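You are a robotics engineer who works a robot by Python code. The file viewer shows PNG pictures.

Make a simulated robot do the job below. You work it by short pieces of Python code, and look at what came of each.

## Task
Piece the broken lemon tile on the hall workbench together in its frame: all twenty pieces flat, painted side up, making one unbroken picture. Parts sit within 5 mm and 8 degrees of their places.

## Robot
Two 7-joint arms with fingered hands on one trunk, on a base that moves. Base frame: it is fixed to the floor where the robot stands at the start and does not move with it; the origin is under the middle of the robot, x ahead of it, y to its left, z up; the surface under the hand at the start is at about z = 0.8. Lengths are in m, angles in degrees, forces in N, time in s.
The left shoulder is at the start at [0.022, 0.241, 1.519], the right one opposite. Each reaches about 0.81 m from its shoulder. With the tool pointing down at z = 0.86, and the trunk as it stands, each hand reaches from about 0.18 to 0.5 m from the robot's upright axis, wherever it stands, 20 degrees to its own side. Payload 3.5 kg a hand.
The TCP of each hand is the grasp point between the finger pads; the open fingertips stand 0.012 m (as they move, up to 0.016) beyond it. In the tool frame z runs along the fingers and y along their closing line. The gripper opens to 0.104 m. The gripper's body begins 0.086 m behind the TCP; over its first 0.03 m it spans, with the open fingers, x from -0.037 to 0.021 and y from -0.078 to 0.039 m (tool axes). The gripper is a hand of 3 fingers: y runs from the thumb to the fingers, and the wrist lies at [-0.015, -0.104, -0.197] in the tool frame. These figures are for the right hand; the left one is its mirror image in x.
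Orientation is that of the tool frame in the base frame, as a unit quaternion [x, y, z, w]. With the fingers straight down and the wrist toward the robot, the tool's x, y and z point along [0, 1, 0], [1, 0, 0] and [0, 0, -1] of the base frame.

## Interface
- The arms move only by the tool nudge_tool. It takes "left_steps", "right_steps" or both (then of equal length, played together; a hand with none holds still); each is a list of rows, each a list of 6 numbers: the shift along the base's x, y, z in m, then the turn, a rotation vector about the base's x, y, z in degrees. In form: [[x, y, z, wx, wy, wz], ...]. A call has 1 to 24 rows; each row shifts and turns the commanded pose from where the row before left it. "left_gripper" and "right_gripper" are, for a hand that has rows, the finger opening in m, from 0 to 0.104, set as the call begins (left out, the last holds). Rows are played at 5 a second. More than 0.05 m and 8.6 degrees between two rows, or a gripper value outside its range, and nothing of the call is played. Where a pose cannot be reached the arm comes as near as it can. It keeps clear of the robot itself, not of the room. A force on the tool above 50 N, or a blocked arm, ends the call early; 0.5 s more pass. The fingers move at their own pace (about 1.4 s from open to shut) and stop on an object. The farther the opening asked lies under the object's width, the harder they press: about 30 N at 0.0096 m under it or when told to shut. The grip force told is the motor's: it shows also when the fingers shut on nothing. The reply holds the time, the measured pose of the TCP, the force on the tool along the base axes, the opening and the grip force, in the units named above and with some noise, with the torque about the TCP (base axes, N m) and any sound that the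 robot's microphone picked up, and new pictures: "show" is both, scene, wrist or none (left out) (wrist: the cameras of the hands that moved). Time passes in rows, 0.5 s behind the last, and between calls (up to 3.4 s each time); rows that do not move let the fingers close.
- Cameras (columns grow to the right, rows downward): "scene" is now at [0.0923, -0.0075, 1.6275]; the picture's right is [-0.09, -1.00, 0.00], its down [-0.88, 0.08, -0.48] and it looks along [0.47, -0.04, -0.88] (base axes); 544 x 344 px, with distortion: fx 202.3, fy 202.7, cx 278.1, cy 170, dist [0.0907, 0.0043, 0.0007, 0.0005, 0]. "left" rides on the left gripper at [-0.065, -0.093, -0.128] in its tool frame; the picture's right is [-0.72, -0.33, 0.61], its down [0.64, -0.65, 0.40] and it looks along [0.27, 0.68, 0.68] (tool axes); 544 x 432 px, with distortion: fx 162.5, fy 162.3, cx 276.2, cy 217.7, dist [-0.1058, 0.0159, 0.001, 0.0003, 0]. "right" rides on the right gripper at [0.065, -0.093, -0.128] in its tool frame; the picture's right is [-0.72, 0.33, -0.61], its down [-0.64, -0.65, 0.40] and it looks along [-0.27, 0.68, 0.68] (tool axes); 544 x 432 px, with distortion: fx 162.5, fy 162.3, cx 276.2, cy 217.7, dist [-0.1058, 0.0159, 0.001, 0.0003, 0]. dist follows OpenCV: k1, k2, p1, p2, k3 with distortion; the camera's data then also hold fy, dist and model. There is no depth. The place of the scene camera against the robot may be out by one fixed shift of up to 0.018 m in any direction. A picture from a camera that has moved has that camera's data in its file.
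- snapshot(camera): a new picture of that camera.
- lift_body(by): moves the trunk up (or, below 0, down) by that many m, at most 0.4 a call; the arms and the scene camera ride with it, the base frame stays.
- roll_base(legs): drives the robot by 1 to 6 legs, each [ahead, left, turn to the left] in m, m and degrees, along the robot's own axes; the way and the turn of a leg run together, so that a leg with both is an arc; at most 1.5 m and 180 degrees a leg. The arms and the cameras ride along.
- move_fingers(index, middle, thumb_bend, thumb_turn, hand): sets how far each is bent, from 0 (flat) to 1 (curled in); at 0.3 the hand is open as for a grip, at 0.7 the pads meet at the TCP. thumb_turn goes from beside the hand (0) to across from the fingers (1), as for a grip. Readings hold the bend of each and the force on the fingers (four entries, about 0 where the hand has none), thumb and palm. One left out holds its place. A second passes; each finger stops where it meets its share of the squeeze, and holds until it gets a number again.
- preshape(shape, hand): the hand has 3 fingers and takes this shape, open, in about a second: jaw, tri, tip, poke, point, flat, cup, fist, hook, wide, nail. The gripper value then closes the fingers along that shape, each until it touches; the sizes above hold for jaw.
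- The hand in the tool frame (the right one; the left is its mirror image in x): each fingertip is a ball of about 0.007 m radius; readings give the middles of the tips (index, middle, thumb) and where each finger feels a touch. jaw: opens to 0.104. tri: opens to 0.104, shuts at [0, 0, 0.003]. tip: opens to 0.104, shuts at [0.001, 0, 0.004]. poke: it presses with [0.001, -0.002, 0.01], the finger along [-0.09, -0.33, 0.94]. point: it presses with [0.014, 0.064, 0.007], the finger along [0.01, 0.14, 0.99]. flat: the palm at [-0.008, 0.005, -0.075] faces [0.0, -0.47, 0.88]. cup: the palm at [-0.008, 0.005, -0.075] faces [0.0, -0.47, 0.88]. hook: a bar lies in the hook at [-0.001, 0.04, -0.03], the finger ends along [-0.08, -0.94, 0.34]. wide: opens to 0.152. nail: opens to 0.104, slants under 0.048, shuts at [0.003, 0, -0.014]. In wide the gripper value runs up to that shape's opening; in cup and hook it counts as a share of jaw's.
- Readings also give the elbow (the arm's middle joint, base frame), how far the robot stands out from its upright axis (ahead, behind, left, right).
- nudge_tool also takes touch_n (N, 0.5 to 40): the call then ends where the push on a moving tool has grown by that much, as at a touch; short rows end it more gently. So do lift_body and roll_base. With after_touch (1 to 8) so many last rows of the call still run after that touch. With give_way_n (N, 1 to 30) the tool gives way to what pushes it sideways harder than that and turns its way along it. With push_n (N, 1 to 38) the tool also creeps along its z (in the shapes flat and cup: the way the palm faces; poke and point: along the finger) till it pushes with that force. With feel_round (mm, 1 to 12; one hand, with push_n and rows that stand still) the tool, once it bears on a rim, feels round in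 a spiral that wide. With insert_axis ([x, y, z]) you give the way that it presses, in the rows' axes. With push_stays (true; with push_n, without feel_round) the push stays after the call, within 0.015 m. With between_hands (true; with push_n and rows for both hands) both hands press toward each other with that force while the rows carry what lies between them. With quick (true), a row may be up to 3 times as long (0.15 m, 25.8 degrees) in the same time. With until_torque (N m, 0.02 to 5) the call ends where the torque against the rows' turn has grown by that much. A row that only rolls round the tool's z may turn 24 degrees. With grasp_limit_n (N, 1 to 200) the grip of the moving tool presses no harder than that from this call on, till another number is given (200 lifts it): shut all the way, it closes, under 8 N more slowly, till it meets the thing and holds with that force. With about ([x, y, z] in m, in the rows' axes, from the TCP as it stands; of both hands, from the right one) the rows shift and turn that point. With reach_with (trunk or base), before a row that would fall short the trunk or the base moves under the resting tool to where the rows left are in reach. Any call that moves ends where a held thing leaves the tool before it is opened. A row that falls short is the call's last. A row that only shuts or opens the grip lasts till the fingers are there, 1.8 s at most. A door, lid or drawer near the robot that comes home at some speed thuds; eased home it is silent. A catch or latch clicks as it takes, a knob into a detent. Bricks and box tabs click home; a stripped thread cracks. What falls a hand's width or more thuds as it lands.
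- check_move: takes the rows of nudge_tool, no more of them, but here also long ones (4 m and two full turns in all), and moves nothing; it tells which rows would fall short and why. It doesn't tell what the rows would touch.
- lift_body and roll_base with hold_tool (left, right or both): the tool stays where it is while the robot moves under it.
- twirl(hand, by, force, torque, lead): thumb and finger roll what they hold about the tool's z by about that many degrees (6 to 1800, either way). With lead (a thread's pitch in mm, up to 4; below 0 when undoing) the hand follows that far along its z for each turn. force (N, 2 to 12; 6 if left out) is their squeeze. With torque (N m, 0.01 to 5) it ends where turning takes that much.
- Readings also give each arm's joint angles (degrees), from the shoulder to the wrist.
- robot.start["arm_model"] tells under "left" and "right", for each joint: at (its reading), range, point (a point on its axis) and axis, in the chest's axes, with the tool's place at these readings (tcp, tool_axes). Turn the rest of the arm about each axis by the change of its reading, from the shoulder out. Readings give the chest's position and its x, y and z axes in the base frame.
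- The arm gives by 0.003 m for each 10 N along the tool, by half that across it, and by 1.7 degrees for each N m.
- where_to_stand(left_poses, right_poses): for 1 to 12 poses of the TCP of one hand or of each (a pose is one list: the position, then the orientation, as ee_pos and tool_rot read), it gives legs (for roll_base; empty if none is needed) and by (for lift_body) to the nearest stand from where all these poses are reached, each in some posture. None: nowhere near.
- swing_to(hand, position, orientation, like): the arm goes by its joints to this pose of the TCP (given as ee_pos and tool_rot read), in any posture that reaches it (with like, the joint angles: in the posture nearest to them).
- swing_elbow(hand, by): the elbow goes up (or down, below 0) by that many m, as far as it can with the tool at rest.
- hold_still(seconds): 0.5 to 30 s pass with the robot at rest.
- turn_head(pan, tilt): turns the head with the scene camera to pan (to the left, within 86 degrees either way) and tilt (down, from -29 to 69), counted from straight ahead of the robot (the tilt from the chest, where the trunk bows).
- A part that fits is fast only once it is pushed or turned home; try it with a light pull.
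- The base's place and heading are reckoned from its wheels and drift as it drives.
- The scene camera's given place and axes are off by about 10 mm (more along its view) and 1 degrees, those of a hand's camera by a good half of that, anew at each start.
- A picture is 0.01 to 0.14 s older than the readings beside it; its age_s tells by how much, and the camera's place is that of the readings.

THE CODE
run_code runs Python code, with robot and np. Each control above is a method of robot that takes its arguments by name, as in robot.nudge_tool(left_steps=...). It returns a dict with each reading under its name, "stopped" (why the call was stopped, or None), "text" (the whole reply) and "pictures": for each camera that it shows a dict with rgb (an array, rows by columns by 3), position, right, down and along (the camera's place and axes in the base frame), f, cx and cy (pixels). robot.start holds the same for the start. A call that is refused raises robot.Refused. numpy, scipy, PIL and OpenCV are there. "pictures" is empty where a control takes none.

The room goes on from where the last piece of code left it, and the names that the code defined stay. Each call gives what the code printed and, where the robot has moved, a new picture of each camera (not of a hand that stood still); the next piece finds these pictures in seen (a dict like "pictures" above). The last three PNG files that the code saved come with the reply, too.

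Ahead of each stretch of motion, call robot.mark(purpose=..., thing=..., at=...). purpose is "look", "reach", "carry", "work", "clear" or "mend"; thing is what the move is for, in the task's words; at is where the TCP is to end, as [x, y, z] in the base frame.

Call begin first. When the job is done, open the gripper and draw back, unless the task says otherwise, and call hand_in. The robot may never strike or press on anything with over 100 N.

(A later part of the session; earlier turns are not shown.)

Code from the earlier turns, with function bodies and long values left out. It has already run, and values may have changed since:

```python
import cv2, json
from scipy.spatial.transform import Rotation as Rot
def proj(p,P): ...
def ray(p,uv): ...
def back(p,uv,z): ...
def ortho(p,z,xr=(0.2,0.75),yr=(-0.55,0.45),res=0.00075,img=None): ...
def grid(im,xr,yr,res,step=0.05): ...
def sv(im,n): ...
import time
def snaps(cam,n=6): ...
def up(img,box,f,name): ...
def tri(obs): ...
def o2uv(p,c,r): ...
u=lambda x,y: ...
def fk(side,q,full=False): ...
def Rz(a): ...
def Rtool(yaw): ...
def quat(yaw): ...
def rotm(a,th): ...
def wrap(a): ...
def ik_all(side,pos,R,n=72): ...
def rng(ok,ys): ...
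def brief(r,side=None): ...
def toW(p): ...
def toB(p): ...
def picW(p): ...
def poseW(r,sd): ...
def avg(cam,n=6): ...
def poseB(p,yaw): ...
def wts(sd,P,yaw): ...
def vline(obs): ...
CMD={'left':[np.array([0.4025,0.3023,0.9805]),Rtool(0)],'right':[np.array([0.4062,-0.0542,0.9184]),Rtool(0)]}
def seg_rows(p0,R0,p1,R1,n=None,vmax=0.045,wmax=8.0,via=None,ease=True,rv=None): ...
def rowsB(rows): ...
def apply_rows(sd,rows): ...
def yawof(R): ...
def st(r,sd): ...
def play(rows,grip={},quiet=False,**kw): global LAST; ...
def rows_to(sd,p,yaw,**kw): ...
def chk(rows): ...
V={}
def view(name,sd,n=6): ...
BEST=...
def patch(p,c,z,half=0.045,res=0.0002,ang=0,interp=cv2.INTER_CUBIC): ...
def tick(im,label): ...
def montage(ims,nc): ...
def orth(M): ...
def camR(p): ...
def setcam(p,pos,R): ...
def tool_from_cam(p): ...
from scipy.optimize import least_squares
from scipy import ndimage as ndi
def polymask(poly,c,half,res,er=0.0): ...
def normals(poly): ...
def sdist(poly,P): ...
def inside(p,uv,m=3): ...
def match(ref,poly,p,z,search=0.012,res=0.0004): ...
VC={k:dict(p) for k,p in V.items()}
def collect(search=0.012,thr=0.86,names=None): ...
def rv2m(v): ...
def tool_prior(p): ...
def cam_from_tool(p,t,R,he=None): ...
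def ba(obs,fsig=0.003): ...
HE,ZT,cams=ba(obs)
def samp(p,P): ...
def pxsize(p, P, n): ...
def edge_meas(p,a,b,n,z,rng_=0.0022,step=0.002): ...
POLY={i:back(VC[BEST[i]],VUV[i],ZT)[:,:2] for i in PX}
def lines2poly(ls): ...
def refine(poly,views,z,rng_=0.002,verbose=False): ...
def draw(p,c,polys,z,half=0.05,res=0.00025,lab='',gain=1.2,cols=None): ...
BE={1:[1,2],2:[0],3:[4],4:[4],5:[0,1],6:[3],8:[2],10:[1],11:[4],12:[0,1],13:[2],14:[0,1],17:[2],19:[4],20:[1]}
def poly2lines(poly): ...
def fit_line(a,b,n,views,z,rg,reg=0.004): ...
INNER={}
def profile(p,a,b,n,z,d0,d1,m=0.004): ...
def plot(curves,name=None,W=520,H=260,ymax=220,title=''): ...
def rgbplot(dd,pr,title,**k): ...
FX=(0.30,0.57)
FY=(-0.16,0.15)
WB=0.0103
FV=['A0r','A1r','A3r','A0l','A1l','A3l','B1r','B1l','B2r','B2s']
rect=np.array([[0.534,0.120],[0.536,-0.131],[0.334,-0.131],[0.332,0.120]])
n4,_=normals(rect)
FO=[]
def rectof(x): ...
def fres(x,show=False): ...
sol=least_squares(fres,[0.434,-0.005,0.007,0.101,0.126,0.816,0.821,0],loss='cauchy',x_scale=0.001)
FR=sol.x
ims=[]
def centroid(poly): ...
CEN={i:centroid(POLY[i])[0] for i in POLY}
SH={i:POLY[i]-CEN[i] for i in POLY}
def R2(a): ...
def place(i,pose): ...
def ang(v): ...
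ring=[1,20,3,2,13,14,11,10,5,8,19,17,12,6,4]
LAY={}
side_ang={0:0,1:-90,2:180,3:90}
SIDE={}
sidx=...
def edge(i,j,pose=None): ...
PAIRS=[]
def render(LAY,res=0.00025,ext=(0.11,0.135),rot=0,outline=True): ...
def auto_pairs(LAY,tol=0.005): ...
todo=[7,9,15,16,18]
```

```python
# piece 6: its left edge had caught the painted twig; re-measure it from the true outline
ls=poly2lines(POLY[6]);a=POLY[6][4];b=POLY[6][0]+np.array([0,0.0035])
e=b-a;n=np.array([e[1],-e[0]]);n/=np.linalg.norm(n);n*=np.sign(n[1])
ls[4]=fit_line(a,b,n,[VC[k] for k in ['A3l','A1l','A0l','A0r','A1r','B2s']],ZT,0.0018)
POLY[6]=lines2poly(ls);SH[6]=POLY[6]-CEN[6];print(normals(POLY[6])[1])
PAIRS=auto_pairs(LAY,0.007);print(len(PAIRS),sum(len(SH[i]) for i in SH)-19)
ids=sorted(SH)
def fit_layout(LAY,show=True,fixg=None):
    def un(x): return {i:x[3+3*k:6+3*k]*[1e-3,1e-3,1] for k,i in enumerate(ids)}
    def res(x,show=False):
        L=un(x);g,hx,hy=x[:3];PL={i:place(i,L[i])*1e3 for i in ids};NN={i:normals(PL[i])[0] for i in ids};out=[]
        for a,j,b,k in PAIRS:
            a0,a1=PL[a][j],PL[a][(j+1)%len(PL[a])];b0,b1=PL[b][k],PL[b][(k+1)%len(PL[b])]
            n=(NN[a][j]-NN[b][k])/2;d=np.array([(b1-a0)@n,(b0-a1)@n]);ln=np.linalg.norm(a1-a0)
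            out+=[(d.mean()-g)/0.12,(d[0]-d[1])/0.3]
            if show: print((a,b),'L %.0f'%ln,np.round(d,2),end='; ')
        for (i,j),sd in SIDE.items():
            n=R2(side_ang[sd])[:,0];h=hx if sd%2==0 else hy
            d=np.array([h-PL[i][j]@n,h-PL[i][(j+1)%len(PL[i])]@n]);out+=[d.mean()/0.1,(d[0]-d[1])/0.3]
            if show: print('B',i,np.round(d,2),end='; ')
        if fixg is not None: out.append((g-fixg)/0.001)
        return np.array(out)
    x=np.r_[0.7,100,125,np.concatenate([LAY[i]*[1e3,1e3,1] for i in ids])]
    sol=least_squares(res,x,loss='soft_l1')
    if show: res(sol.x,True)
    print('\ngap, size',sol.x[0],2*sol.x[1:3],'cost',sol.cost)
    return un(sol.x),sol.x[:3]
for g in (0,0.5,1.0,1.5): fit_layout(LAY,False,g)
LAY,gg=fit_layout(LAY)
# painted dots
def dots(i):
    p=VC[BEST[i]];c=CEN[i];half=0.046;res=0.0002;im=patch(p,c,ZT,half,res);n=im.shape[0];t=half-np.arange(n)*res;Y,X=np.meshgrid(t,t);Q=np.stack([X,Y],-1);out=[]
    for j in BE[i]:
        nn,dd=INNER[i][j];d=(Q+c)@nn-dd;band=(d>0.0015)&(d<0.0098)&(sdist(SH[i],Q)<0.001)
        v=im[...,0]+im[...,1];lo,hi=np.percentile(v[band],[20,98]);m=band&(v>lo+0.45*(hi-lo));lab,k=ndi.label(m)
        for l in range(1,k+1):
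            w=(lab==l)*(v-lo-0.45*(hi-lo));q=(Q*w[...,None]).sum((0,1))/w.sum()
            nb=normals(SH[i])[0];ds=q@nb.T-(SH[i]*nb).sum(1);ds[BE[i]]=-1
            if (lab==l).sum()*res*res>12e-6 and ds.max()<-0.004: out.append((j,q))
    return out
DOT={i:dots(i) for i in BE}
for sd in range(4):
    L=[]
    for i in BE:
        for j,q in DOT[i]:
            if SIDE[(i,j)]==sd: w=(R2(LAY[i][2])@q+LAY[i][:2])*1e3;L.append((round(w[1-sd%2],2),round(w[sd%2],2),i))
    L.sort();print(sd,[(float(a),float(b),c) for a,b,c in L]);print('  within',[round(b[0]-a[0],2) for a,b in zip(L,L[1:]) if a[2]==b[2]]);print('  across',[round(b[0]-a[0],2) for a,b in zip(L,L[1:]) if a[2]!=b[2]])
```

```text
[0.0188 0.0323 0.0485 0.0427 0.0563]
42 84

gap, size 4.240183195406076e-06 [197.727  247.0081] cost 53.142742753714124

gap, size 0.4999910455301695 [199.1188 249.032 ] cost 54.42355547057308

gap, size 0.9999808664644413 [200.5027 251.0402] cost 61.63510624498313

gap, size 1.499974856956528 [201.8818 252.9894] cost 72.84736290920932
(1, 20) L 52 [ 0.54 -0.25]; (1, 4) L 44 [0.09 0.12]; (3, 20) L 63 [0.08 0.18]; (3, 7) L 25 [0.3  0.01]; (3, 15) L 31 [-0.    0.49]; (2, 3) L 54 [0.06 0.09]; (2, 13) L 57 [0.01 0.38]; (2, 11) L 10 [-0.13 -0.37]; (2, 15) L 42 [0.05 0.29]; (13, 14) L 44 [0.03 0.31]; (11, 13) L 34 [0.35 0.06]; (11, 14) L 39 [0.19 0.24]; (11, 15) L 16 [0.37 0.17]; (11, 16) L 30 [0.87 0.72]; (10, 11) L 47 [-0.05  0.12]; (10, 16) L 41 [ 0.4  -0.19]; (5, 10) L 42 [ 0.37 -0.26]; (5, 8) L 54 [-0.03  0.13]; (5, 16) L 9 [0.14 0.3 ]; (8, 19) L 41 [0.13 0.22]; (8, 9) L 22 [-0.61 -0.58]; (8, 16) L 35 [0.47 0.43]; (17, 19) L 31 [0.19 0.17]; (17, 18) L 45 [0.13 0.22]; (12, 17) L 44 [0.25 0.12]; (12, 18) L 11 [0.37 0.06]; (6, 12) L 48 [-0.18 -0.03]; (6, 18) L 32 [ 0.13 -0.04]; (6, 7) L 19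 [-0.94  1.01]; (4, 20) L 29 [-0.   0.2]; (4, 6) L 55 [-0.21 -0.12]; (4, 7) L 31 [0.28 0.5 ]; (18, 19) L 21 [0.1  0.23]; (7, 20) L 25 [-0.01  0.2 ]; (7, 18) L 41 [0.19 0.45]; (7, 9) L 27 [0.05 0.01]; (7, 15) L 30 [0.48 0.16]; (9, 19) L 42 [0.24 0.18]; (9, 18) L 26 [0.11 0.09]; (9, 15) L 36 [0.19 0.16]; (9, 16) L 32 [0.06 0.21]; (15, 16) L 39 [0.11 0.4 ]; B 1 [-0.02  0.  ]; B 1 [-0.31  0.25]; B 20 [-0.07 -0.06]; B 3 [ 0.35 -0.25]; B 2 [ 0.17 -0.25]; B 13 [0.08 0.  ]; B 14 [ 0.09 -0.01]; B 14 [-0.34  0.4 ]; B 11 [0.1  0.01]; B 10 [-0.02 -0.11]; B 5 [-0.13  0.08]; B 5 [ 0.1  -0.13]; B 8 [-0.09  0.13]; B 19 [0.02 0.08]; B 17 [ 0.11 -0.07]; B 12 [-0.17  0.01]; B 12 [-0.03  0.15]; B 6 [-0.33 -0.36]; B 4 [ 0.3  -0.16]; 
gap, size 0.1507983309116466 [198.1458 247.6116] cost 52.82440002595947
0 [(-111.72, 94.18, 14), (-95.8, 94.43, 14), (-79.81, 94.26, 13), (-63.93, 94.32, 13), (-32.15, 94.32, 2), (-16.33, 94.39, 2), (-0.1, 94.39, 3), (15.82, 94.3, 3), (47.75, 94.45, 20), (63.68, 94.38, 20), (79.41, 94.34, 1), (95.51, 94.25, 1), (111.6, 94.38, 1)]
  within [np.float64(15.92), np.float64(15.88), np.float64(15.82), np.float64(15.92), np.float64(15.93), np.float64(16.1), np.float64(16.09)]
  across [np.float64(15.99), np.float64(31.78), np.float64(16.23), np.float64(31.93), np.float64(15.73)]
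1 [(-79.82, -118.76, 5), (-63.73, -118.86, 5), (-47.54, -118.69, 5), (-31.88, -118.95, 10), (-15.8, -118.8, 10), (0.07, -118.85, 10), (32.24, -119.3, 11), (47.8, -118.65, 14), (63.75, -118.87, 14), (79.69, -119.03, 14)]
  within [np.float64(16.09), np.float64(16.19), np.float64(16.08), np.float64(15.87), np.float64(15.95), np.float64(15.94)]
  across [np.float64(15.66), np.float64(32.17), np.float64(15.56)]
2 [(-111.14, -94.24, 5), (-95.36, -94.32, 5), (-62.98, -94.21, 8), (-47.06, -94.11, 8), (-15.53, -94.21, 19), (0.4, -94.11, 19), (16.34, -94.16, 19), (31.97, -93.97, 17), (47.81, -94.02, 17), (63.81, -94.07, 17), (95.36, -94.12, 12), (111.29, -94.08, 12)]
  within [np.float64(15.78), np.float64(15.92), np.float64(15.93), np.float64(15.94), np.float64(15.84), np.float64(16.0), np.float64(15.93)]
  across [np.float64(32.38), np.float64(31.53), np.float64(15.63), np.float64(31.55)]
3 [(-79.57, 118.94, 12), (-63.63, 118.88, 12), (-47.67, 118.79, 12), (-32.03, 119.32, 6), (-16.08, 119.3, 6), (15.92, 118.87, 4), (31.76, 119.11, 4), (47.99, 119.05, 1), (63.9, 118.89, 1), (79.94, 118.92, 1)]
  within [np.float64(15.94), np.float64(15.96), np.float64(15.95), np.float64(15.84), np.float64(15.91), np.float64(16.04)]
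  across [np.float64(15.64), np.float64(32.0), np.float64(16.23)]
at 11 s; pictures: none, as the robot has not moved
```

```python
ZM=ZT-0.010
up(V['B2r']['rgb']*1.4,(100,100,330,330),5,'a.png')
ims=[]
for k,y0,y1 in [('B2r',-0.12,-0.22),('B1r',0.04,0.0),('B1l',0.27,0.14),('A3l',0.27,0.14),('A3r',0.05,0.0),('B2s',-0.1,-0.17)]:
    a=np.array([0.6,y0]);b=np.array([0.6,y1]);dd,pr=profile(VC[k],a,b,np.array([1.,0]),ZM,0.008,0.066,0.0);ims.append(rgbplot(dd,pr,k+' cam %.3f %.3f'%(VC[k]['position'][0],VC[k]['position'][2]),W=800))
sv(montage(ims,2),'b.png')
for i in ids: print(i,np.round(CEN[i],4),'xmax %.4f'%POLY[i][:,0].max(),'->',np.round(LAY[i][:2]+FR[:2],3),'turn %.0f'%wrap(LAY[i][2]))
```

```text
1 [0.5772 0.3718] xmax 0.6082 -> [0.506 0.095] turn -179
2 [0.5772 0.3031] xmax 0.6083 -> [ 0.502 -0.037] turn 0
3 [0.5668 0.2082] xmax 0.5929 -> [0.499 0.007] turn -81
4 [0.5827 0.1022] xmax 0.6078 -> [0.455 0.089] turn 2
5 [ 0.586 -0.046] xmax 0.6141 -> [ 0.364 -0.105] turn -81
6 [0.4847 0.3728] xmax 0.5185 -> [0.411 0.09 ] turn -75
7 [0.4879 0.2755] xmax 0.5191 -> [0.439 0.031] turn -63
8 [0.4748 0.1722] xmax 0.5068 -> [ 0.362 -0.058] turn 9
9 [0.3855 0.3579] xmax 0.4125 -> [ 0.402 -0.015] turn -69
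10 [0.338  0.2696] xmax 0.3654 -> [ 0.419 -0.109] turn 15
11 [0.3573 0.1932] xmax 0.3913 -> [ 0.463 -0.093] turn 114
12 [ 0.5714 -0.2024] xmax 0.6032 -> [0.362 0.095] turn -166
13 [ 0.5671 -0.2935] xmax 0.5947 -> [ 0.508 -0.074] turn -130
14 [ 0.4927 -0.2779] xmax 0.5237 -> [ 0.507 -0.111] turn 57
15 [ 0.4918 -0.3639] xmax 0.5171 -> [ 0.451 -0.026] turn -10
16 [ 0.467  -0.1958] xmax 0.4944 -> [ 0.417 -0.064] turn -67
17 [ 0.4047 -0.2972] xmax 0.4305 -> [0.352 0.048] turn -36
18 [ 0.3941 -0.3702] xmax 0.4220 -> [0.391 0.039] turn -72
19 [ 0.3306 -0.2843] xmax 0.3610 -> [ 0.356 -0.006] turn 105
20 [ 0.3302 -0.2004] xmax 0.3585 -> [0.499 0.05 ] turn 64
at 11 s; pictures: a.png, b.png
```

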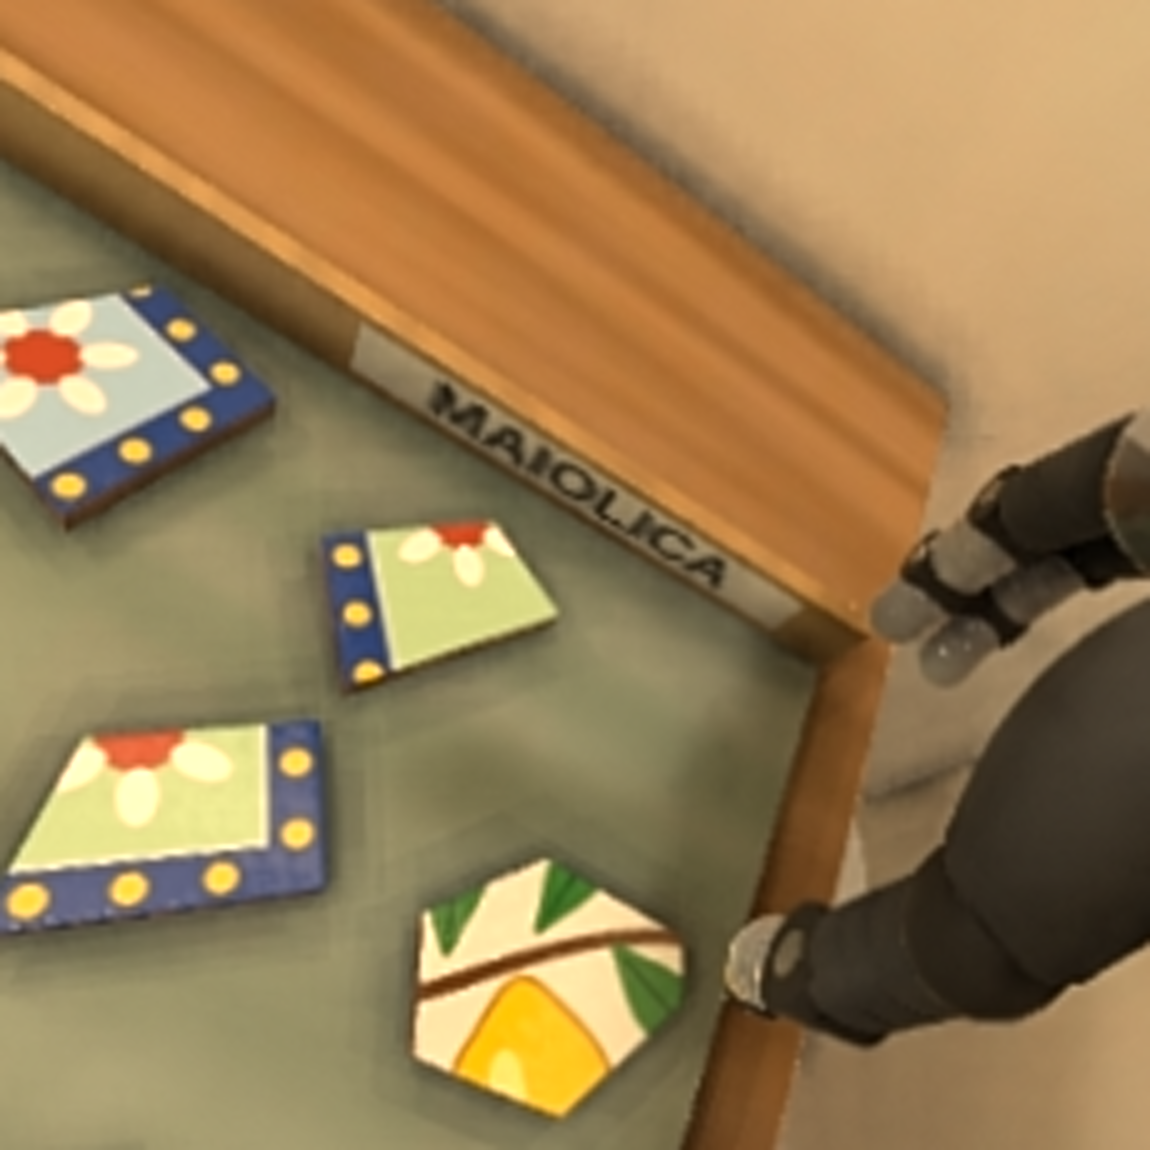

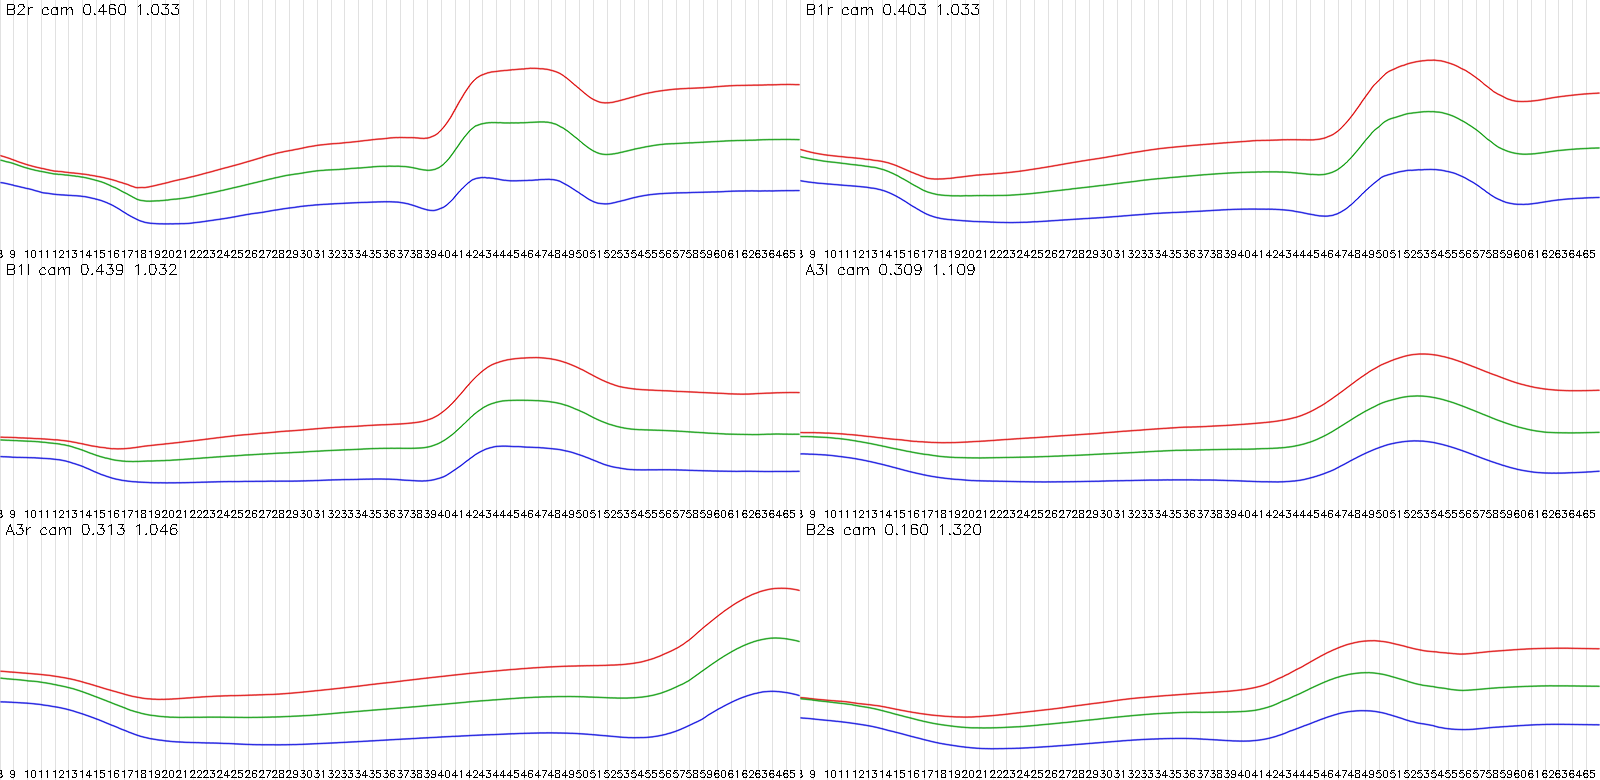

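```python
RB=0.0067
TIPX={'right':(0.0059,-0.0103,0.0003),'left':(-0.006,0.0111,0.0)}
def pdist(poly,P):
    P=np.asarray(P,float);a=poly;e=np.roll(poly,-1,0)-a
    d=P[...,None,:]-a;t=np.clip((d*e).sum(-1)/(e*e).sum(-1),0,1);v=d-t[...,None]*e
    D=np.linalg.norm(v,axis=-1).min(-1);return np.where(sdist(poly,P)<0,-D,D)
def contact(pl,x,sg):
    # pl in tool xy; ball at tool x moving in from side sg. returns centre y, normal angle (deg)
    n,L=normals(pl);best=(-1,None)
    for j in range(len(pl)):
        dx=x-pl[j,0]
        if abs(dx)<RB:
            y=sg*pl[j,1]+np.sqrt(RB*RB-dx*dx)
            if y>best[0]: best=(y,np.degrees(np.arcsin(dx/RB)))
        if sg*n[j,1]>0.05:
            a=pl[j]+RB*n[j];b=pl[(j+1)%len(pl)]+RB*n[j];t=(x-a[0])/(b[0]-a[0])
            if 0<=t<=1:
                y=sg*(a[1]+t*(b[1]-a[1]))
                if y>best[0]: best=(y,np.degrees(np.arcsin(n[j,0])))
    return sg*best[0],best[1]
def toolxy(poly,c,yaw):
    R=Rtool(yaw)[:2,:2];return (poly-c)@R
def grasp_eval(i,sd,yaw,off):
    pl=toolxy(SH[i],np.zeros(2),yaw)+[off,0]   # centroid at tool x=off
    xs=TIPX[sd];worst=0;base=None
    for dx in (0,-0.0018,0.0018):
        c=[contact(pl+[dx,0],xs[0],1),contact(pl+[dx,0],xs[1],1),contact(pl+[dx,0],xs[2],-1)]
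        if any(a[1] is None for a in c): return None
        if base is None: base=c
        worst=max(worst,max(abs(a[1]) for a in c))
    return worst,base
CHEST={-0.09:(0.004,1.428,0.97),-0.2:(0.018,1.319,3.3),-0.3:(0.0406,1.2192,6.65),-0.4:(0.07,1.12,10.5)}
def chest(l):
    x,z,a=CHEST[l];return np.array([x,0,z]),Rot.from_euler('y',a,degrees=True).as_matrix()
def reach(sd,p,R,l,n=36,ret=False):
    c,Rc=chest(l);Q,E,W=ik_all(sd,Rc.T@(np.asarray(p)-c),Rc.T@R,n)
    if len(Q)==0: return None if ret else False
    sg=1 if sd=='left' else -1;Ew=E@Rc.T+c;Ww=Rc@W+c
    ok=(Q[:,3]>22)&(Q[:,5]<0)&((sg*E[:,1]>0.19)|((E[:,0]>0.24)&(sg*E[:,1]>0.08)))&((Ew[:,2]>0.885)|(Ew[:,0]<0.2))&((Ew[:,1]<0.375)|(Ew[:,0]<0.15))&(Ww[1]<0.385)&(Ew[:,2]<c[2]+0.02)
    return (Q[ok],Ew[ok]) if ret else ok.any()
FANG=np.degrees(FR[2])
def lay_world(L): return {i:np.r_[R2(FANG)@L[i][:2]+FR[:2],wrap(L[i][2]+FANG)] for i in L}
TGT=lay_world(LAY)
FOUT=rectof(np.r_[FR[:3],FR[3]+0.014,FR[4]+0.014]);FOUT2=rectof(np.r_[FR[:3],FR[3]+0.02,FR[4]+0.02])
CAND={}
t0=time.time()
for i in ids:
    CAND[i]=[]
    for sd in ['left','right']:
        if (sd=='left' and CEN[i][1]<-0.1) or (sd=='right' and CEN[i][1]>0.11): continue
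        for yaw in range(-180,180,3):
            bb=None
            for off in np.arange(-0.008,0.0081,0.002):
                g=grasp_eval(i,sd,yaw,off)
                if g is None: continue
                mid=(TIPX[sd][0]+TIPX[sd][1])/4
                sc=g[0]+700*abs(off-mid)+1500*abs(g[1][0][0]-g[1][1][0])
                if bb is None or sc<bb[0]: bb=(sc,off,g)
            if bb is None or bb[2][0]>24: continue
            sc,off,(worst,c)=bb
            yf=max(c[0][0],c[1][0]);yt=c[2][0];R=Rtool(yaw)[:2,:2]
            tl=np.array([-off,(yf+yt)/2]);tcp=CEN[i]+R@tl;w=yf-yt-2*RB
            tips=np.array([[TIPX[sd][k],(1 if k<2 else -1)*(w/2+RB+0.004)] for k in range(3)])@R.T+tcp
            lip=0.615-tips[:,0].max()-RB
            nb={j:pdist(POLY[j],tips).min()-RB for j in ids if j!=i};nb['F']=pdist(FOUT,tips).min()-RB
            if lip<0.006 or nb['F']<0.003: continue
            need=[j for j in ids if j!=i and nb[j]<0.004]
            y2=wrap(yaw+TGT[i][2]);R_2=Rtool(y2)[:2,:2];tcp2=TGT[i][:2]+R_2@tl
            tips2=np.array([[TIPX[sd][k],c[k][0]-tl[1]] for k in range(3)])@R_2.T+tcp2
            blk=[j for j in ids if j!=i and pdist(place(j,TGT[j]),tips2).min()<RB+0.002]
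            lp=[l for l in CHEST if reach(sd,np.r_[tcp,0.824],Rtool(yaw),l) and reach(sd,np.r_[tcp,0.85],Rtool(yaw),l)]
            lq=[l for l in CHEST if reach(sd,np.r_[tcp2,0.835],Rtool(y2),l) and reach(sd,np.r_[tcp2,0.86],Rtool(y2),l)]
            CAND[i].append(dict(sd=sd,yaw=yaw,y2=y2,off=off,sc=sc,worst=worst,w=w,tl=tl,tcp=tcp,tcp2=tcp2,need=need,blk=blk,lp=lp,lq=lq,dy=c[0][0]-c[1][0],angs=[round(a[1]) for a in c],lip=lip))
print(time.time()-t0)
def show_c(i,all_=False):
    cs=CAND[i];print('piece',i,'turn %.0f'%TGT[i][2])
    for c in cs:
        nbr=[d for d in cs if d['sd']==c['sd'] and abs(wrap(d['yaw']-c['yaw']))<=15 and (bool(set(d['lp'])&set(d['lq']))==bool(set(c['lp'])&set(c['lq'])))]
        if c['sc']>min(d['sc'] for d in nbr): continue
        if not all_ and not (c['lp'] and c['lq']): continue
        print('  %s yaw %4d->%4.0f sc %.0f ang %s dy %.1f w %.0f off %.0f lip %.0f need %s blk %s pick %s place %s'%(c['sd'][0],c['yaw'],c['y2'],c['sc'],c['angs'],c['dy']*1e3,c['w']*1e3,c['off']*1e3,c['lip']*1e3,c['need'],c['blk'],c['lp'],c['lq']))
for i in ids: show_c(i)
```

```text
ick [-0.09, -0.2, -0.3] place [-0.09, -0.2, -0.3, -0.4]
  l yaw  120->  52 sc 4 ang [1, 1, 2] dy 0.4 w 59 off 2 lip 201 need [] blk [7, 8, 15, 18] pick [-0.09, -0.2] place [-0.2, -0.3, -0.4]
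  l yaw  174-> 106 sc 6 ang [-4, -4, -3] dy -1.1 w 55 off 2 lip 186 need [] blk [16, 18, 19] pick [-0.2, -0.3] place [-0.4]
piece 10 turn 15
  l yaw -105-> -90 sc 4 ang [0, 0, -3] dy 0.0 w 43 off 2 lip 264 need [] blk [16] pick [-0.09, -0.2, -0.3, -0.4] place [-0.2, -0.3, -0.4]
  l yaw   -6->   9 sc 20 ang [12, 12, 14] dy 3.7 w 54 off 2 lip 232 need [] blk [5, 11] pick [-0.09, -0.2, -0.3] place [-0.2, -0.3, -0.4]
  l yaw   18->  33 sc 26 ang [-12, -12, -4] dy -3.6 w 61 off 2 lip 232 need [] blk [5, 11, 16] pick [-0.09, -0.2] place [-0.3, -0.4]
  l yaw  171->-174 sc 20 ang [-11, -11, -15] dy -3.2 w 53 off 2 lip 235 need [] blk [5, 11] pick [-0.09, -0.2] place [-0.4]
piece 11 turn 114
  l yaw -141-> -27 sc 7 ang [4, 4, 3] dy 1.3 w 50 off 2 lip 224 need [] blk [10, 13, 14, 16] pick [-0.2] place [-0.2, -0.3, -0.4]
  l yaw  -90->  24 sc 3 ang [-1, -1, 2] dy -0.3 w 46 off 2 lip 242 need [] blk [10, 13, 14] pick [-0.09, -0.2, -0.3] place [-0.3, -0.4]
  l yaw   84->-162 sc 7 ang [4, 4, -5] dy 1.1 w 46 off 2 lip 240 need [] blk [10, 13] pick [-0.09, -0.2] place [-0.4]
  l yaw   87->-159 sc 3 ang [1, 1, -2] dy 0.2 w 46 off 2 lip 241 need [] blk [10, 13] pick [-0.09, -0.2, -0.4] place [-0.4]
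  l yaw  162-> -84 sc 15 ang [-5, -5, -9] dy -1.6 w 70 off 6 lip 207 need [] blk [10, 14, 15, 16] pick [-0.2, -0.3] place [-0.2, -0.3, -0.4]
piece 12 turn -165
  r yaw -111->  84 sc 11 ang [6, 6, 8] dy -1.8 w 49 off -2 lip 22 need [] blk [17] pick [-0.4] place [-0.09, -0.2, -0.3, -0.4]
  r yaw  138-> -27 sc 36 ang [21, 21, 2] dy -6.3 w 65 off -8 lip 8 need [] blk [6, 18] pick [-0.4] place [-0.2, -0.3, -0.4]
piece 13 turn -130
  r yaw -132->  98 sc 8 ang [4, 4, 6] dy -1.2 w 36 off -2 lip 20 need [] blk [2, 14] pick [-0.4] place [-0.2, -0.3, -0.4]
  r yaw  -39->-169 sc 17 ang [11, 11, 11] dy -3.2 w 52 off -2 lip 6 need [] blk [11] pick [-0.2, -0.3, -0.4] place [-0.4]
  r yaw  -21->-151 sc 30 ang [-7, -7, 4] dy 1.9 w 58 off 8 lip 8 need [14] blk [2, 11] pick [-0.2, -0.3, -0.4] place [-0.4]
  r yaw   48-> -82 sc 9 ang [-6, -6, -4] dy 1.6 w 37 off -2 lip 15 need [] blk [2, 14] pick [-0.2, -0.3, -0.4] place [-0.3, -0.4]
  r yaw  132->   2 sc 22 ang [-2, -2, -20] dy 0.5 w 53 off -2 lip 17 need [] blk [11] pick [-0.4] place [-0.09, -0.2, -0.3, -0.4]
piece 14 turn 57
  r yaw -147-> -90 sc 4 ang [-1, -1, -3] dy 0.1 w 37 off -2 lip 89 need [] blk [13] pick [-0.3, -0.4] place [-0.3, -0.4]
  r yaw  -69-> -12 sc 18 ang [12, 12, 11] dy -3.5 w 52 off -2 lip 94 need [] blk [11] pick [-0.2, -0.3, -0.4] place [-0.09, -0.2, -0.3, -0.4]
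  r yaw   36->  93 sc 4 ang [0, 0, 4] dy 0.0 w 37 off -2 lip 87 need [] blk [13] pick [-0.09, -0.2, -0.3, -0.4] place [-0.2, -0.3, -0.4]
  r yaw  111-> 168 sc 18 ang [-11, -11, -12] dy 3.1 w 53 off -2 lip 104 need [] blk [11] pick [-0.3, -0.4] place [-0.4]
piece 15 turn -9
  r yaw -132->-141 sc 15 ang [10, 10, 0] dy -2.8 w 55 off -2 lip 89 need [] blk [3, 9, 16] pick [-0.3] place [-0.4]
  r yaw -126->-135 sc 8 ang [4, 4, 6] dy -1.1 w 53 off -2 lip 92 need [] blk [3, 9, 16] pick [-0.3, -0.4] place [-0.4]
  r yaw  -66-> -75 sc 18 ang [0, -1, 1] dy 0.0 w 63 off -2 lip 91 need [] blk [2, 7, 11, 13, 16] pick [-0.2, -0.3, -0.4] place [-0.2, -0.3, -0.4]
  r yaw   -6-> -15 sc 4 ang [1, 1, -3] dy -0.2 w 50 off -2 lip 81 need [] blk [2, 9] pick [-0.09, -0.2, -0.3, -0.4] place [-0.09, -0.2, -0.3, -0.4]
  r yaw   51->  42 sc 9 ang [-3, -3, -7] dy 0.9 w 54 off -2 lip 86 need [] blk [2, 3, 16] pick [-0.2, -0.3, -0.4] place [-0.09, -0.2, -0.3, -0.4]
  r yaw  114-> 105 sc 3 ang [-1, -1, 0] dy 0.4 w 64 off -2 lip 101 need [] blk [7, 9, 11] pick [-0.3, -0.4] place [-0.2, -0.3, -0.4]
  r yaw  177-> 168 sc 3 ang [0, 0, 2] dy 0.1 w 49 off -2 lip 82 need [] blk [2, 9] pick [-0.4] place [-0.3, -0.4]
piece 16 turn -67
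  r yaw -132-> 161 sc 19 ang [13, 8, 12] dy -3.7 w 57 off -2 lip 114 need [] blk [8, 9, 11] pick [-0.4] place [-0.3, -0.4]
  r yaw -123-> 170 sc 23 ang [4, 4, 21] dy -1.1 w 56 off -2 lip 118 need [] blk [8, 9, 11] pick [-0.2] place [-0.3, -0.4]
  r yaw  -12-> -79 sc 13 ang [-8, -8, -7] dy 2.4 w 49 off -2 lip 106 need [] blk [9, 10, 11] pick [-0.09, -0.2, -0.3, -0.4] place [-0.2, -0.3]
  r yaw   48-> -19 sc 18 ang [-12, -12, -13] dy 3.3 w 57 off -2 lip 108 need [] blk [8, 9, 11, 15] pick [-0.09, -0.2, -0.3, -0.4] place [-0.09, -0.2, -0.3, -0.4]
  r yaw  111->  44 sc 7 ang [5, 5, 3] dy -1.3 w 58 off -2 lip 128 need [] blk [5, 10, 15] pick [-0.2, -0.3, -0.4] place [-0.09, -0.2, -0.3, -0.4]
  r yaw  168-> 101 sc 12 ang [7, 7, 8] dy -2.1 w 49 off -2 lip 109 need [] blk [9, 10, 15] pick [-0.3, -0.4] place [-0.2, -0.3, -0.4]
piece 17 turn -35
  r yaw -150-> 175 sc 11 ang [6, 6, 8] dy -1.7 w 38 off -2 lip 177 need [] blk [18] pick [-0.2, -0.3, -0.4] place [-0.3, -0.4]
  r yaw -123->-158 sc 37 ang [-21, -21, 4] dy 6.2 w 48 off 8 lip 188 need [] blk [6, 12, 18] pick [-0.2] place [-0.3, -0.4]
  r yaw  -57-> -92 sc 15 ang [7, 7, 11] dy -2.0 w 51 off -2 lip 176 need [] blk [12, 19] pick [-0.09, -0.2, -0.3, -0.4] place [-0.4]
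  r yaw  -36-> -71 sc 31 ang [-14, -14, 3] dy 4.0 w 60 off 8 lip 175 need [19] blk [12, 19] pick [-0.09, -0.2, -0.3] place [-0.2]
  r yaw   27->  -8 sc 12 ang [-5, -5, -9] dy 1.4 w 38 off -2 lip 172 need [] blk [18] pick [-0.09, -0.2, -0.3, -0.4] place [-0.2, -0.3, -0.4]
  r yaw  120->  85 sc 14 ang [-8, -8, -10] dy 2.4 w 52 off -2 lip 187 need [] blk [12, 19] pick [-0.2, -0.3, -0.4] place [-0.09, -0.2, -0.3, -0.4]
piece 18 turn -71
  r yaw -141-> 148 sc 32 ang [19, 19, -23] dy -5.6 w 50 off -2 lip 185 need [] blk [7, 9, 12, 17] pick [-0.2, -0.4] place [-0.3, -0.4]
  r yaw -120-> 169 sc 3 ang [-2, -2, -2] dy 0.5 w 42 off -2 lip 196 need [] blk [7, 17] pick [-0.09, -0.2] place [-0.3, -0.4]
  r yaw -117-> 172 sc 8 ang [-5, -5, 1] dy 1.4 w 43 off -2 lip 198 need [] blk [7, 17] pick [-0.09, -0.2, -0.3] place [-0.3, -0.4]
  r yaw  -51->-122 sc 7 ang [-1, -1, -6] dy 0.2 w 55 off -2 lip 184 need [] blk [6, 9, 17, 19] pick [-0.09, -0.2, -0.3, -0.4] place [-0.4]
  r yaw  -48->-119 sc 6 ang [-4, -4, -3] dy 1.1 w 55 off 0 lip 184 need [] blk [6, 9, 17, 19] pick [-0.09, -0.2, -0.3] place [-0.4]
  r yaw    0-> -71 sc 10 ang [-7, -7, -6] dy 1.9 w 59 off -2 lip 176 need [] blk [6, 7, 9, 12] pick [-0.09, -0.2, -0.3, -0.4] place [-0.3]
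  r yaw   60-> -11 sc 3 ang [2, 2, 2] dy -0.5 w 42 off -2 lip 191 need [17] blk [7, 17] pick [-0.09, -0.2, -0.3, -0.4] place [-0.2, -0.3, -0.4]
  r yaw  132->  61 sc 6 ang [3, 3, 4] dy -0.9 w 55 off -2 lip 190 need [] blk [6, 7, 19] pick [-0.2, -0.3, -0.4] place [-0.09, -0.2, -0.3, -0.4]
piece 19 turn 105
  r yaw -111->  -6 sc 10 ang [-7, -7, -6] dy 1.8 w 47 off -2 lip 264 need [] blk [9] pick [-0.09, -0.2, -0.3] place [-0.09, -0.2, -0.3, -0.4]
  r yaw  -51->  54 sc 18 ang [3, 3, -1] dy -0.8 w 66 off 0 lip 248 need [] blk [8, 9, 17, 18] pick [-0.09, -0.2, -0.3] place [-0.09, -0.2, -0.3, -0.4]
  r yaw   -9->  96 sc 3 ang [-2, -2, 0] dy 0.5 w 54 off -2 lip 239 need [17] blk [8, 17, 18] pick [-0.09, -0.2] place [-0.09, -0.2, -0.3, -0.4]
  r yaw   69-> 174 sc 10 ang [6, 6, 7] dy -1.7 w 46 off -2 lip 258 need [] blk [9] pick [-0.09, -0.2, -0.3, -0.4] place [-0.2, -0.3, -0.4]
  r yaw  171-> -84 sc 3 ang [0, 0, 2] dy -0.1 w 54 off -2 lip 241 need [17] blk [8, 17] pick [-0.09, -0.2, -0.3, -0.4] place [-0.2, -0.4]
piece 20 turn 64
  r yaw -132-> -68 sc 38 ang [-22, -22, 0] dy 6.5 w 52 off 8 lip 256 need [] blk [1, 3, 4] pick [-0.09, -0.2, -0.3, -0.4] place [-0.4]
  r yaw  -54->  10 sc 14 ang [-9, -10, -9] dy 2.7 w 70 off -2 lip 244 need [] blk [1, 7] pick [-0.09, -0.2, -0.3] place [-0.2, -0.3, -0.4]
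  r yaw   21->  85 sc 10 ang [-6, -6, -5] dy 1.8 w 43 off -2 lip 244 need [] blk [1, 3] pick [-0.09, -0.2, -0.3] place [-0.2, -0.3, -0.4]
  r yaw   84-> 148 sc 29 ang [-7, -7, -7] dy 1.9 w 71 off 2 lip 261 need [19] blk [1, 3, 4] pick [-0.09, -0.2, -0.3, -0.4] place [-0.4]
at 11 s; pictures: none, as the robot has not moved
```

```python
for i in range(1,10): show_c(i)
print('ALL');show_c(1,True);show_c(12,True);show_c(5,True)
```

```text
piece 1 turn -179
  l yaw   84-> -95 sc 9 ang [-6, -6, -5] dy -1.8 w 49 off 2 lip 19 need [] blk [20] pick [-0.3, -0.4] place [-0.2, -0.3, -0.4]
piece 2 turn 1
  l yaw   84->  85 sc 23 ang [10, 10, -18] dy 3.0 w 43 off 2 lip 20 need [1] blk [3, 13] pick [-0.3, -0.4] place [-0.4]
piece 3 turn -80
  l yaw -111-> 169 sc 19 ang [-11, -9, -12] dy -3.3 w 71 off 4 lip 29 need [] blk [7, 15] pick [-0.4] place [-0.4]
  l yaw  -69->-149 sc 19 ang [7, 7, 0] dy 2.0 w 72 off 2 lip 18 need [] blk [2, 15, 20] pick [-0.3, -0.4] place [-0.4]
  l yaw   -6-> -86 sc 5 ang [1, 1, 4] dy 0.2 w 46 off 2 lip 7 need [] blk [2, 20] pick [-0.2, -0.3] place [-0.2, -0.3, -0.4]
  l yaw   81->   1 sc 17 ang [0, 0, 1] dy 0.1 w 72 off 0 lip 29 need [] blk [7, 15] pick [-0.3, -0.4] place [-0.2, -0.3, -0.4]
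  l yaw  153->  73 sc 30 ang [17, 17, -22] dy 5.3 w 51 off 2 lip 9 need [] blk [2, 20] pick [-0.4] place [-0.3, -0.4]
piece 4 turn 2
  l yaw -102->-100 sc 15 ang [-8, -8, -11] dy -2.5 w 63 off 2 lip 19 need [] blk [7, 20] pick [-0.4] place [-0.2, -0.3, -0.4]
  l yaw   78->  80 sc 17 ang [11, 11, 8] dy 3.3 w 64 off 2 lip 9 need [] blk [1, 7] pick [-0.3, -0.4] place [-0.2, -0.3, -0.4]
  l yaw   81->  83 sc 15 ang [8, 8, 11] dy 2.4 w 64 off 2 lip 11 need [] blk [7] pick [-0.4] place [-0.2, -0.3]
  r yaw   81->  83 sc 15 ang [8, 8, 11] dy -2.3 w 63 off -2 lip 11 need [] blk [7] pick [-0.4] place [-0.2, -0.3, -0.4]
piece 5 turn -80
  l yaw  -99->-179 sc 5 ang [0, 0, 4] dy 0.0 w 59 off 2 lip 18 need [] blk [10] pick [-0.4] place [-0.4]
  r yaw  -93->-173 sc 13 ang [-6, -6, 10] dy 1.7 w 60 off -2 lip 17 need [] blk [10] pick [-0.4] place [-0.2, -0.3, -0.4]
  r yaw   81->   1 sc 7 ang [-4, -4, 0] dy 1.2 w 59 off -2 lip 8 need [] blk [10] pick [-0.3, -0.4] place [-0.09, -0.2, -0.3]
  r yaw   93->  13 sc 24 ang [-16, -16, 12] dy 4.7 w 63 off -2 lip 16 need [] blk [10, 16] pick [-0.4] place [-0.09, -0.2, -0.3]
piece 6 turn -75
  l yaw    3-> -72 sc 19 ang [1, 1, 18] dy 0.4 w 64 off 0 lip 79 need [] blk [4, 7, 18] pick [-0.09, -0.2, -0.3, -0.4] place [-0.09, -0.2, -0.3]
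  l yaw   72->  -3 sc 5 ang [2, 2, 3] dy 0.6 w 46 off 2 lip 106 need [] blk [4, 12] pick [-0.2, -0.3] place [-0.09, -0.2, -0.3, -0.4]
  l yaw  153->  78 sc 20 ang [12, 12, 14] dy 3.7 w 61 off 2 lip 86 need [] blk [18] pick [-0.3] place [-0.2, -0.3]
  l yaw  171->  96 sc 17 ang [-6, -6, -11] dy -1.7 w 64 off 2 lip 79 need [] blk [7, 18] pick [-0.3, -0.4] place [-0.2]
  l yaw  174->  99 sc 15 ang [-9, -9, -10] dy -2.6 w 64 off 2 lip 79 need [] blk [7, 12, 18] pick [-0.3, -0.4] place [-0.2, -0.4]
piece 7 turn -63
  l yaw -180-> 117 sc 21 ang [-1, 4, 14] dy -0.4 w 62 off 2 lip 80 need [] blk [3, 4, 6, 15, 18] pick [-0.3] place [-0.4]
  l yaw -132-> 165 sc 11 ang [5, 5, 8] dy 1.4 w 57 off 2 lip 95 need [] blk [3, 18, 20] pick [-0.3] place [-0.3, -0.4]
  l yaw  -57->-120 sc 17 ang [-7, -7, -12] dy -2.1 w 59 off 4 lip 92 need [] blk [4, 9, 15] pick [-0.2, -0.3] place [-0.2, -0.3, -0.4]
  l yaw   -9-> -72 sc 10 ang [-5, -5, -8] dy -1.4 w 61 off 2 lip 79 need [] blk [3, 4, 6, 15] pick [-0.09, -0.2, -0.3, -0.4] place [-0.09, -0.2, -0.3, -0.4]
  l yaw   45-> -18 sc 12 ang [-5, -5, -8] dy -1.5 w 56 off 4 lip 85 need [] blk [3, 18, 20] pick [-0.09, -0.2, -0.3] place [-0.09, -0.2, -0.3, -0.4]
  l yaw   87->  24 sc 19 ang [-5, -5, 0] dy -1.6 w 63 off 2 lip 110 need [] blk [3, 4, 9, 18, 20] pick [-0.2, -0.3] place [-0.09, -0.2, -0.3, -0.4]
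  l yaw  126->  63 sc 14 ang [9, 9, 10] dy 2.6 w 61 off 2 lip 94 need [] blk [4, 9, 15, 20] pick [-0.3] place [-0.2, -0.3, -0.4]
  l yaw  150->  87 sc 25 ang [-15, 2, -16] dy -4.3 w 61 off 2 lip 85 need [] blk [4, 6, 15] pick [-0.3] place [-0.2, -0.3]
piece 8 turn 9
  l yaw  -12->  -3 sc 5 ang [-3, -3, -3] dy -0.8 w 57 off 2 lip 92 need [] blk [9, 16] pick [-0.09, -0.2, -0.3, -0.4] place [-0.09, -0.2, -0.3, -0.4]
  l yaw   33->  42 sc 28 ang [7, 7, 8] dy 2.2 w 68 off 0 lip 96 need [] blk [5, 9, 16, 19] pick [-0.09, -0.2, -0.3] place [-0.2, -0.3, -0.4]
  l yaw  168-> 177 sc 5 ang [3, 3, 3] dy 0.9 w 57 off 2 lip 94 need [] blk [16] pick [-0.3, -0.4] place [-0.3, -0.4]
piece 9 turn -68
  l yaw   -6-> -74 sc 5 ang [3, 3, 4] dy 0.8 w 55 off 2 lip 185 need [] blk [15, 16, 18] pick [-0.09, -0.2, -0.3, -0.4] place [-0.09, -0.2, -0.3, -0.4]
  l yaw   57-> -11 sc 3 ang [-2, -2, 1] dy -0.5 w 48 off 2 lip 197 need [] blk [15, 19] pick [-0.09, -0.2, -0.3] place [-0.09, -0.2, -0.3, -0.4]
  l yaw  120->  52 sc 4 ang [1, 1, 2] dy 0.4 w 59 off 2 lip 201 need [] blk [7, 8, 15, 18] pick [-0.09, -0.2] place [-0.2, -0.3, -0.4]
  l yaw  174-> 106 sc 6 ang [-4, -4, -3] dy -1.1 w 55 off 2 lip 186 need [] blk [16, 18, 19] pick [-0.2, -0.3] place [-0.4]
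ALL
piece 1 turn -179
  l yaw  -96->  85 sc 9 ang [5, 5, 6] dy 1.5 w 49 off 2 lip 26 need [] blk [20] pick [] place [-0.3, -0.4]
  l yaw   84-> -95 sc 9 ang [-6, -6, -5] dy -1.8 w 49 off 2 lip 19 need [] blk [20] pick [-0.3, -0.4] place [-0.2, -0.3, -0.4]
piece 12 turn -165
  r yaw -111->  84 sc 11 ang [6, 6, 8] dy -1.8 w 49 off -2 lip 22 need [] blk [17] pick [-0.4] place [-0.09, -0.2, -0.3, -0.4]
  r yaw   69-> -96 sc 11 ang [-8, -8, -6] dy 2.2 w 50 off -2 lip 16 need [] blk [17] pick [-0.3, -0.4] place []
  r yaw  138-> -27 sc 36 ang [21, 21, 2] dy -6.3 w 65 off -8 lip 8 need [] blk [6, 18] pick [-0.4] place [-0.2, -0.3, -0.4]
piece 5 turn -80
  l yaw -108-> 172 sc 14 ang [9, 9, -5] dy 2.7 w 60 off 2 lip 12 need [] blk [10] pick [] place [-0.4]
  l yaw  -99->-179 sc 5 ang [0, 0, 4] dy 0.0 w 59 off 2 lip 18 need [] blk [10] pick [-0.4] place [-0.4]
  l yaw   78->  -2 sc 4 ang [-1, -1, -3] dy -0.4 w 59 off 2 lip 6 need [] blk [10] pick [] place [-0.2, -0.3, -0.4]
  r yaw  -99->-179 sc 5 ang [0, 0, 4] dy -0.0 w 59 off -2 lip 14 need [] blk [10] pick [] place [-0.2, -0.3, -0.4]
  r yaw  -93->-173 sc 13 ang [-6, -6, 10] dy 1.7 w 60 off -2 lip 17 need [] blk [10] pick [-0.4] place [-0.2, -0.3, -0.4]
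  r yaw   81->   1 sc 7 ang [-4, -4, 0] dy 1.2 w 59 off -2 lip 8 need [] blk [10] pick [-0.3, -0.4] place [-0.09, -0.2, -0.3]
  r yaw   93->  13 sc 24 ang [-16, -16, 12] dy 4.7 w 63 off -2 lip 16 need [] blk [10, 16] pick [-0.4] place [-0.09, -0.2, -0.3]
at 11 s; pictures: none, as the robot has not moved
```

```python
def getc(i,sd,yaw): return min([c for c in CAND[i] if c['sd']==sd],key=lambda c:abs(wrap(c['yaw']-yaw)))
def yawrows(sd,wps,start=None):
    p,y=start if start else (CMD[sd][0],yawof(CMD[sd][1]));rows=[]
    for q,yy in wps:
        rows.append(np.r_[np.array(q)-p,0,0,yy-y]);p,y=np.array(q),yy
    return rows
def test(i,sd,yaw,y2=None):
    c=getc(i,sd,yaw);y2=y2 if y2 is not None else yaw+TGT[i][2]
    a=np.r_[c['tcp'],0.824];b=np.r_[c['tcp2'],0.835];up_=np.array([0,0,0.03])
    t=chk({sd:yawrows(sd,[(a+up_,yaw),(a,yaw),(a+up_,yaw),((a+b)/2+up_,(yaw+y2)/2),(b+up_,y2),(b,y2)])})
    print(i,sd,yaw,'%.0f'%y2,'|',' / '.join(l for l in t.split('\n') if 'fingertips' not in l))
for a in [(1,'left',87),(2,'left',90),(3,'left',81),(3,'left',-6),(4,'left',78),(4,'left',-102),(6,'left',72),(7,'left',45),(7,'left',-9),(8,'left',-12),(9,'left',57),(10,'left',-105),(11,'left',-90),(5,'right',81),(12,'right',-108,87),(13,'right',48),(14,'right',36),(15,'right',-6),(16,'right',111),(16,'right',-12),(17,'right',27),(18,'right',60),(19,'right',-111),(20,'right',21),(20,'right',-54)]: test(*a)
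```

```text
1 left 87 -92 | every row is in reach
2 left 90 91 | left hand would fall short: row 5, 6 (row 5: joint 2 at its end (1 is at the shoulder); short by 0.034 m and 0.0 degrees; the last pose is in reach with the trunk moved by -0.15 m; with reach_with the robot looks for a place from which the rows are in reach)
3 left 81 1 | every row is in reach
3 left -6 -86 | every row is in reach
4 left 78 80 | every row is in reach
4 left -102 -100 | left hand would fall short: row 2 (row 2: the arm is stretched; short by 0.018 m and 0.0 degrees; another posture of the arm reaches the last pose; with reach_with the robot looks for a place from which the rows are in reach)
6 left 72 -3 | every row is in reach
7 left 45 -18 | every row is in reach
7 left -9 -72 | every row is in reach
8 left -12 -3 | every row is in reach
9 left 57 -11 | every row is in reach
10 left -105 -90 | every row is in reach
11 left -90 24 | every row is in reach
5 right 81 1 | every row is in reach
12 right -108 87 | every row is in reach
13 right 48 -82 | every row is in reach
14 right 36 93 | every row is in reach
15 right -6 -15 | every row is in reach
16 right 111 44 | every row is in reach
16 right -12 -79 | every row is in reach
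17 right 27 -8 | every row is in reach
18 right 60 -11 | every row is in reach
19 right -111 -6 | right hand would fall short: row 1, 2, 3, 4 (row 1: joint 6, 7 at its end (1 is at the shoulder); short by 0.031 m and 13.0 degrees; another posture of the arm reaches the last pose; with reach_with the robot looks for a place from which the rows are in reach)
20 right 21 85 | every row is in reach
20 right -54 10 | every row is in reach
at 11 s; pictures: scene
```

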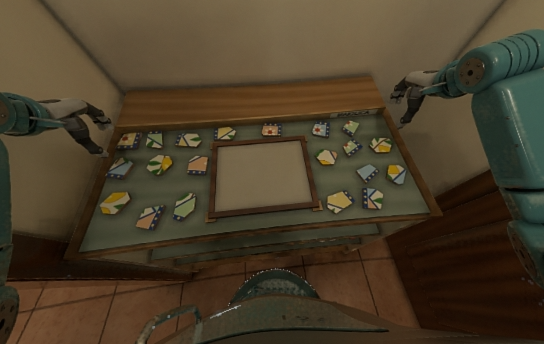

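```python
def toolcam(p):
    return cam_from_tool(p,np.zeros(3),np.eye(3))
def ballpts(p,c,r,n=48):
    d=c-p['position'];D=np.linalg.norm(d);d=d/D;a=np.cross(d,[0.3,0.2,0.9]);a/=np.linalg.norm(a);b=np.cross(d,a);t=np.linspace(0,2*np.pi,n,endpoint=False)
    return proj(p,c+r*(np.cos(t)[:,None]*a+np.sin(t)[:,None]*b))
def zoom(p,box,f,gain=1.5,curves=[]):
    x0,y0,x1,y1=box;im=cv2.resize(p['rgb'][y0:y1,x0:x1].astype(np.float32),None,fx=f,fy=f,interpolation=cv2.INTER_CUBIC)
    im=np.clip(im*gain,0,255).astype(np.uint8)
    for c in curves: cv2.polylines(im,[np.round(((c-[x0,y0]+0.5)*f-0.5)*16).astype(np.int32)],True,(0,255,255),1,cv2.LINE_AA,4)
    return im
ims=[]
for k,box in [('B1r',(230,180,350,330)),('B1l',(200,180,320,330))]:
    p=V[k];tc=toolcam(p);ims.append(zoom(p,box,6.5,2.0,[ballpts(tc,np.array(t),0.007) for t in p['read'][p['side']+'_fingertips']]))
sv(montage(ims,2),'a.png')
```

```text
at 11 s; pictures: a.png
```

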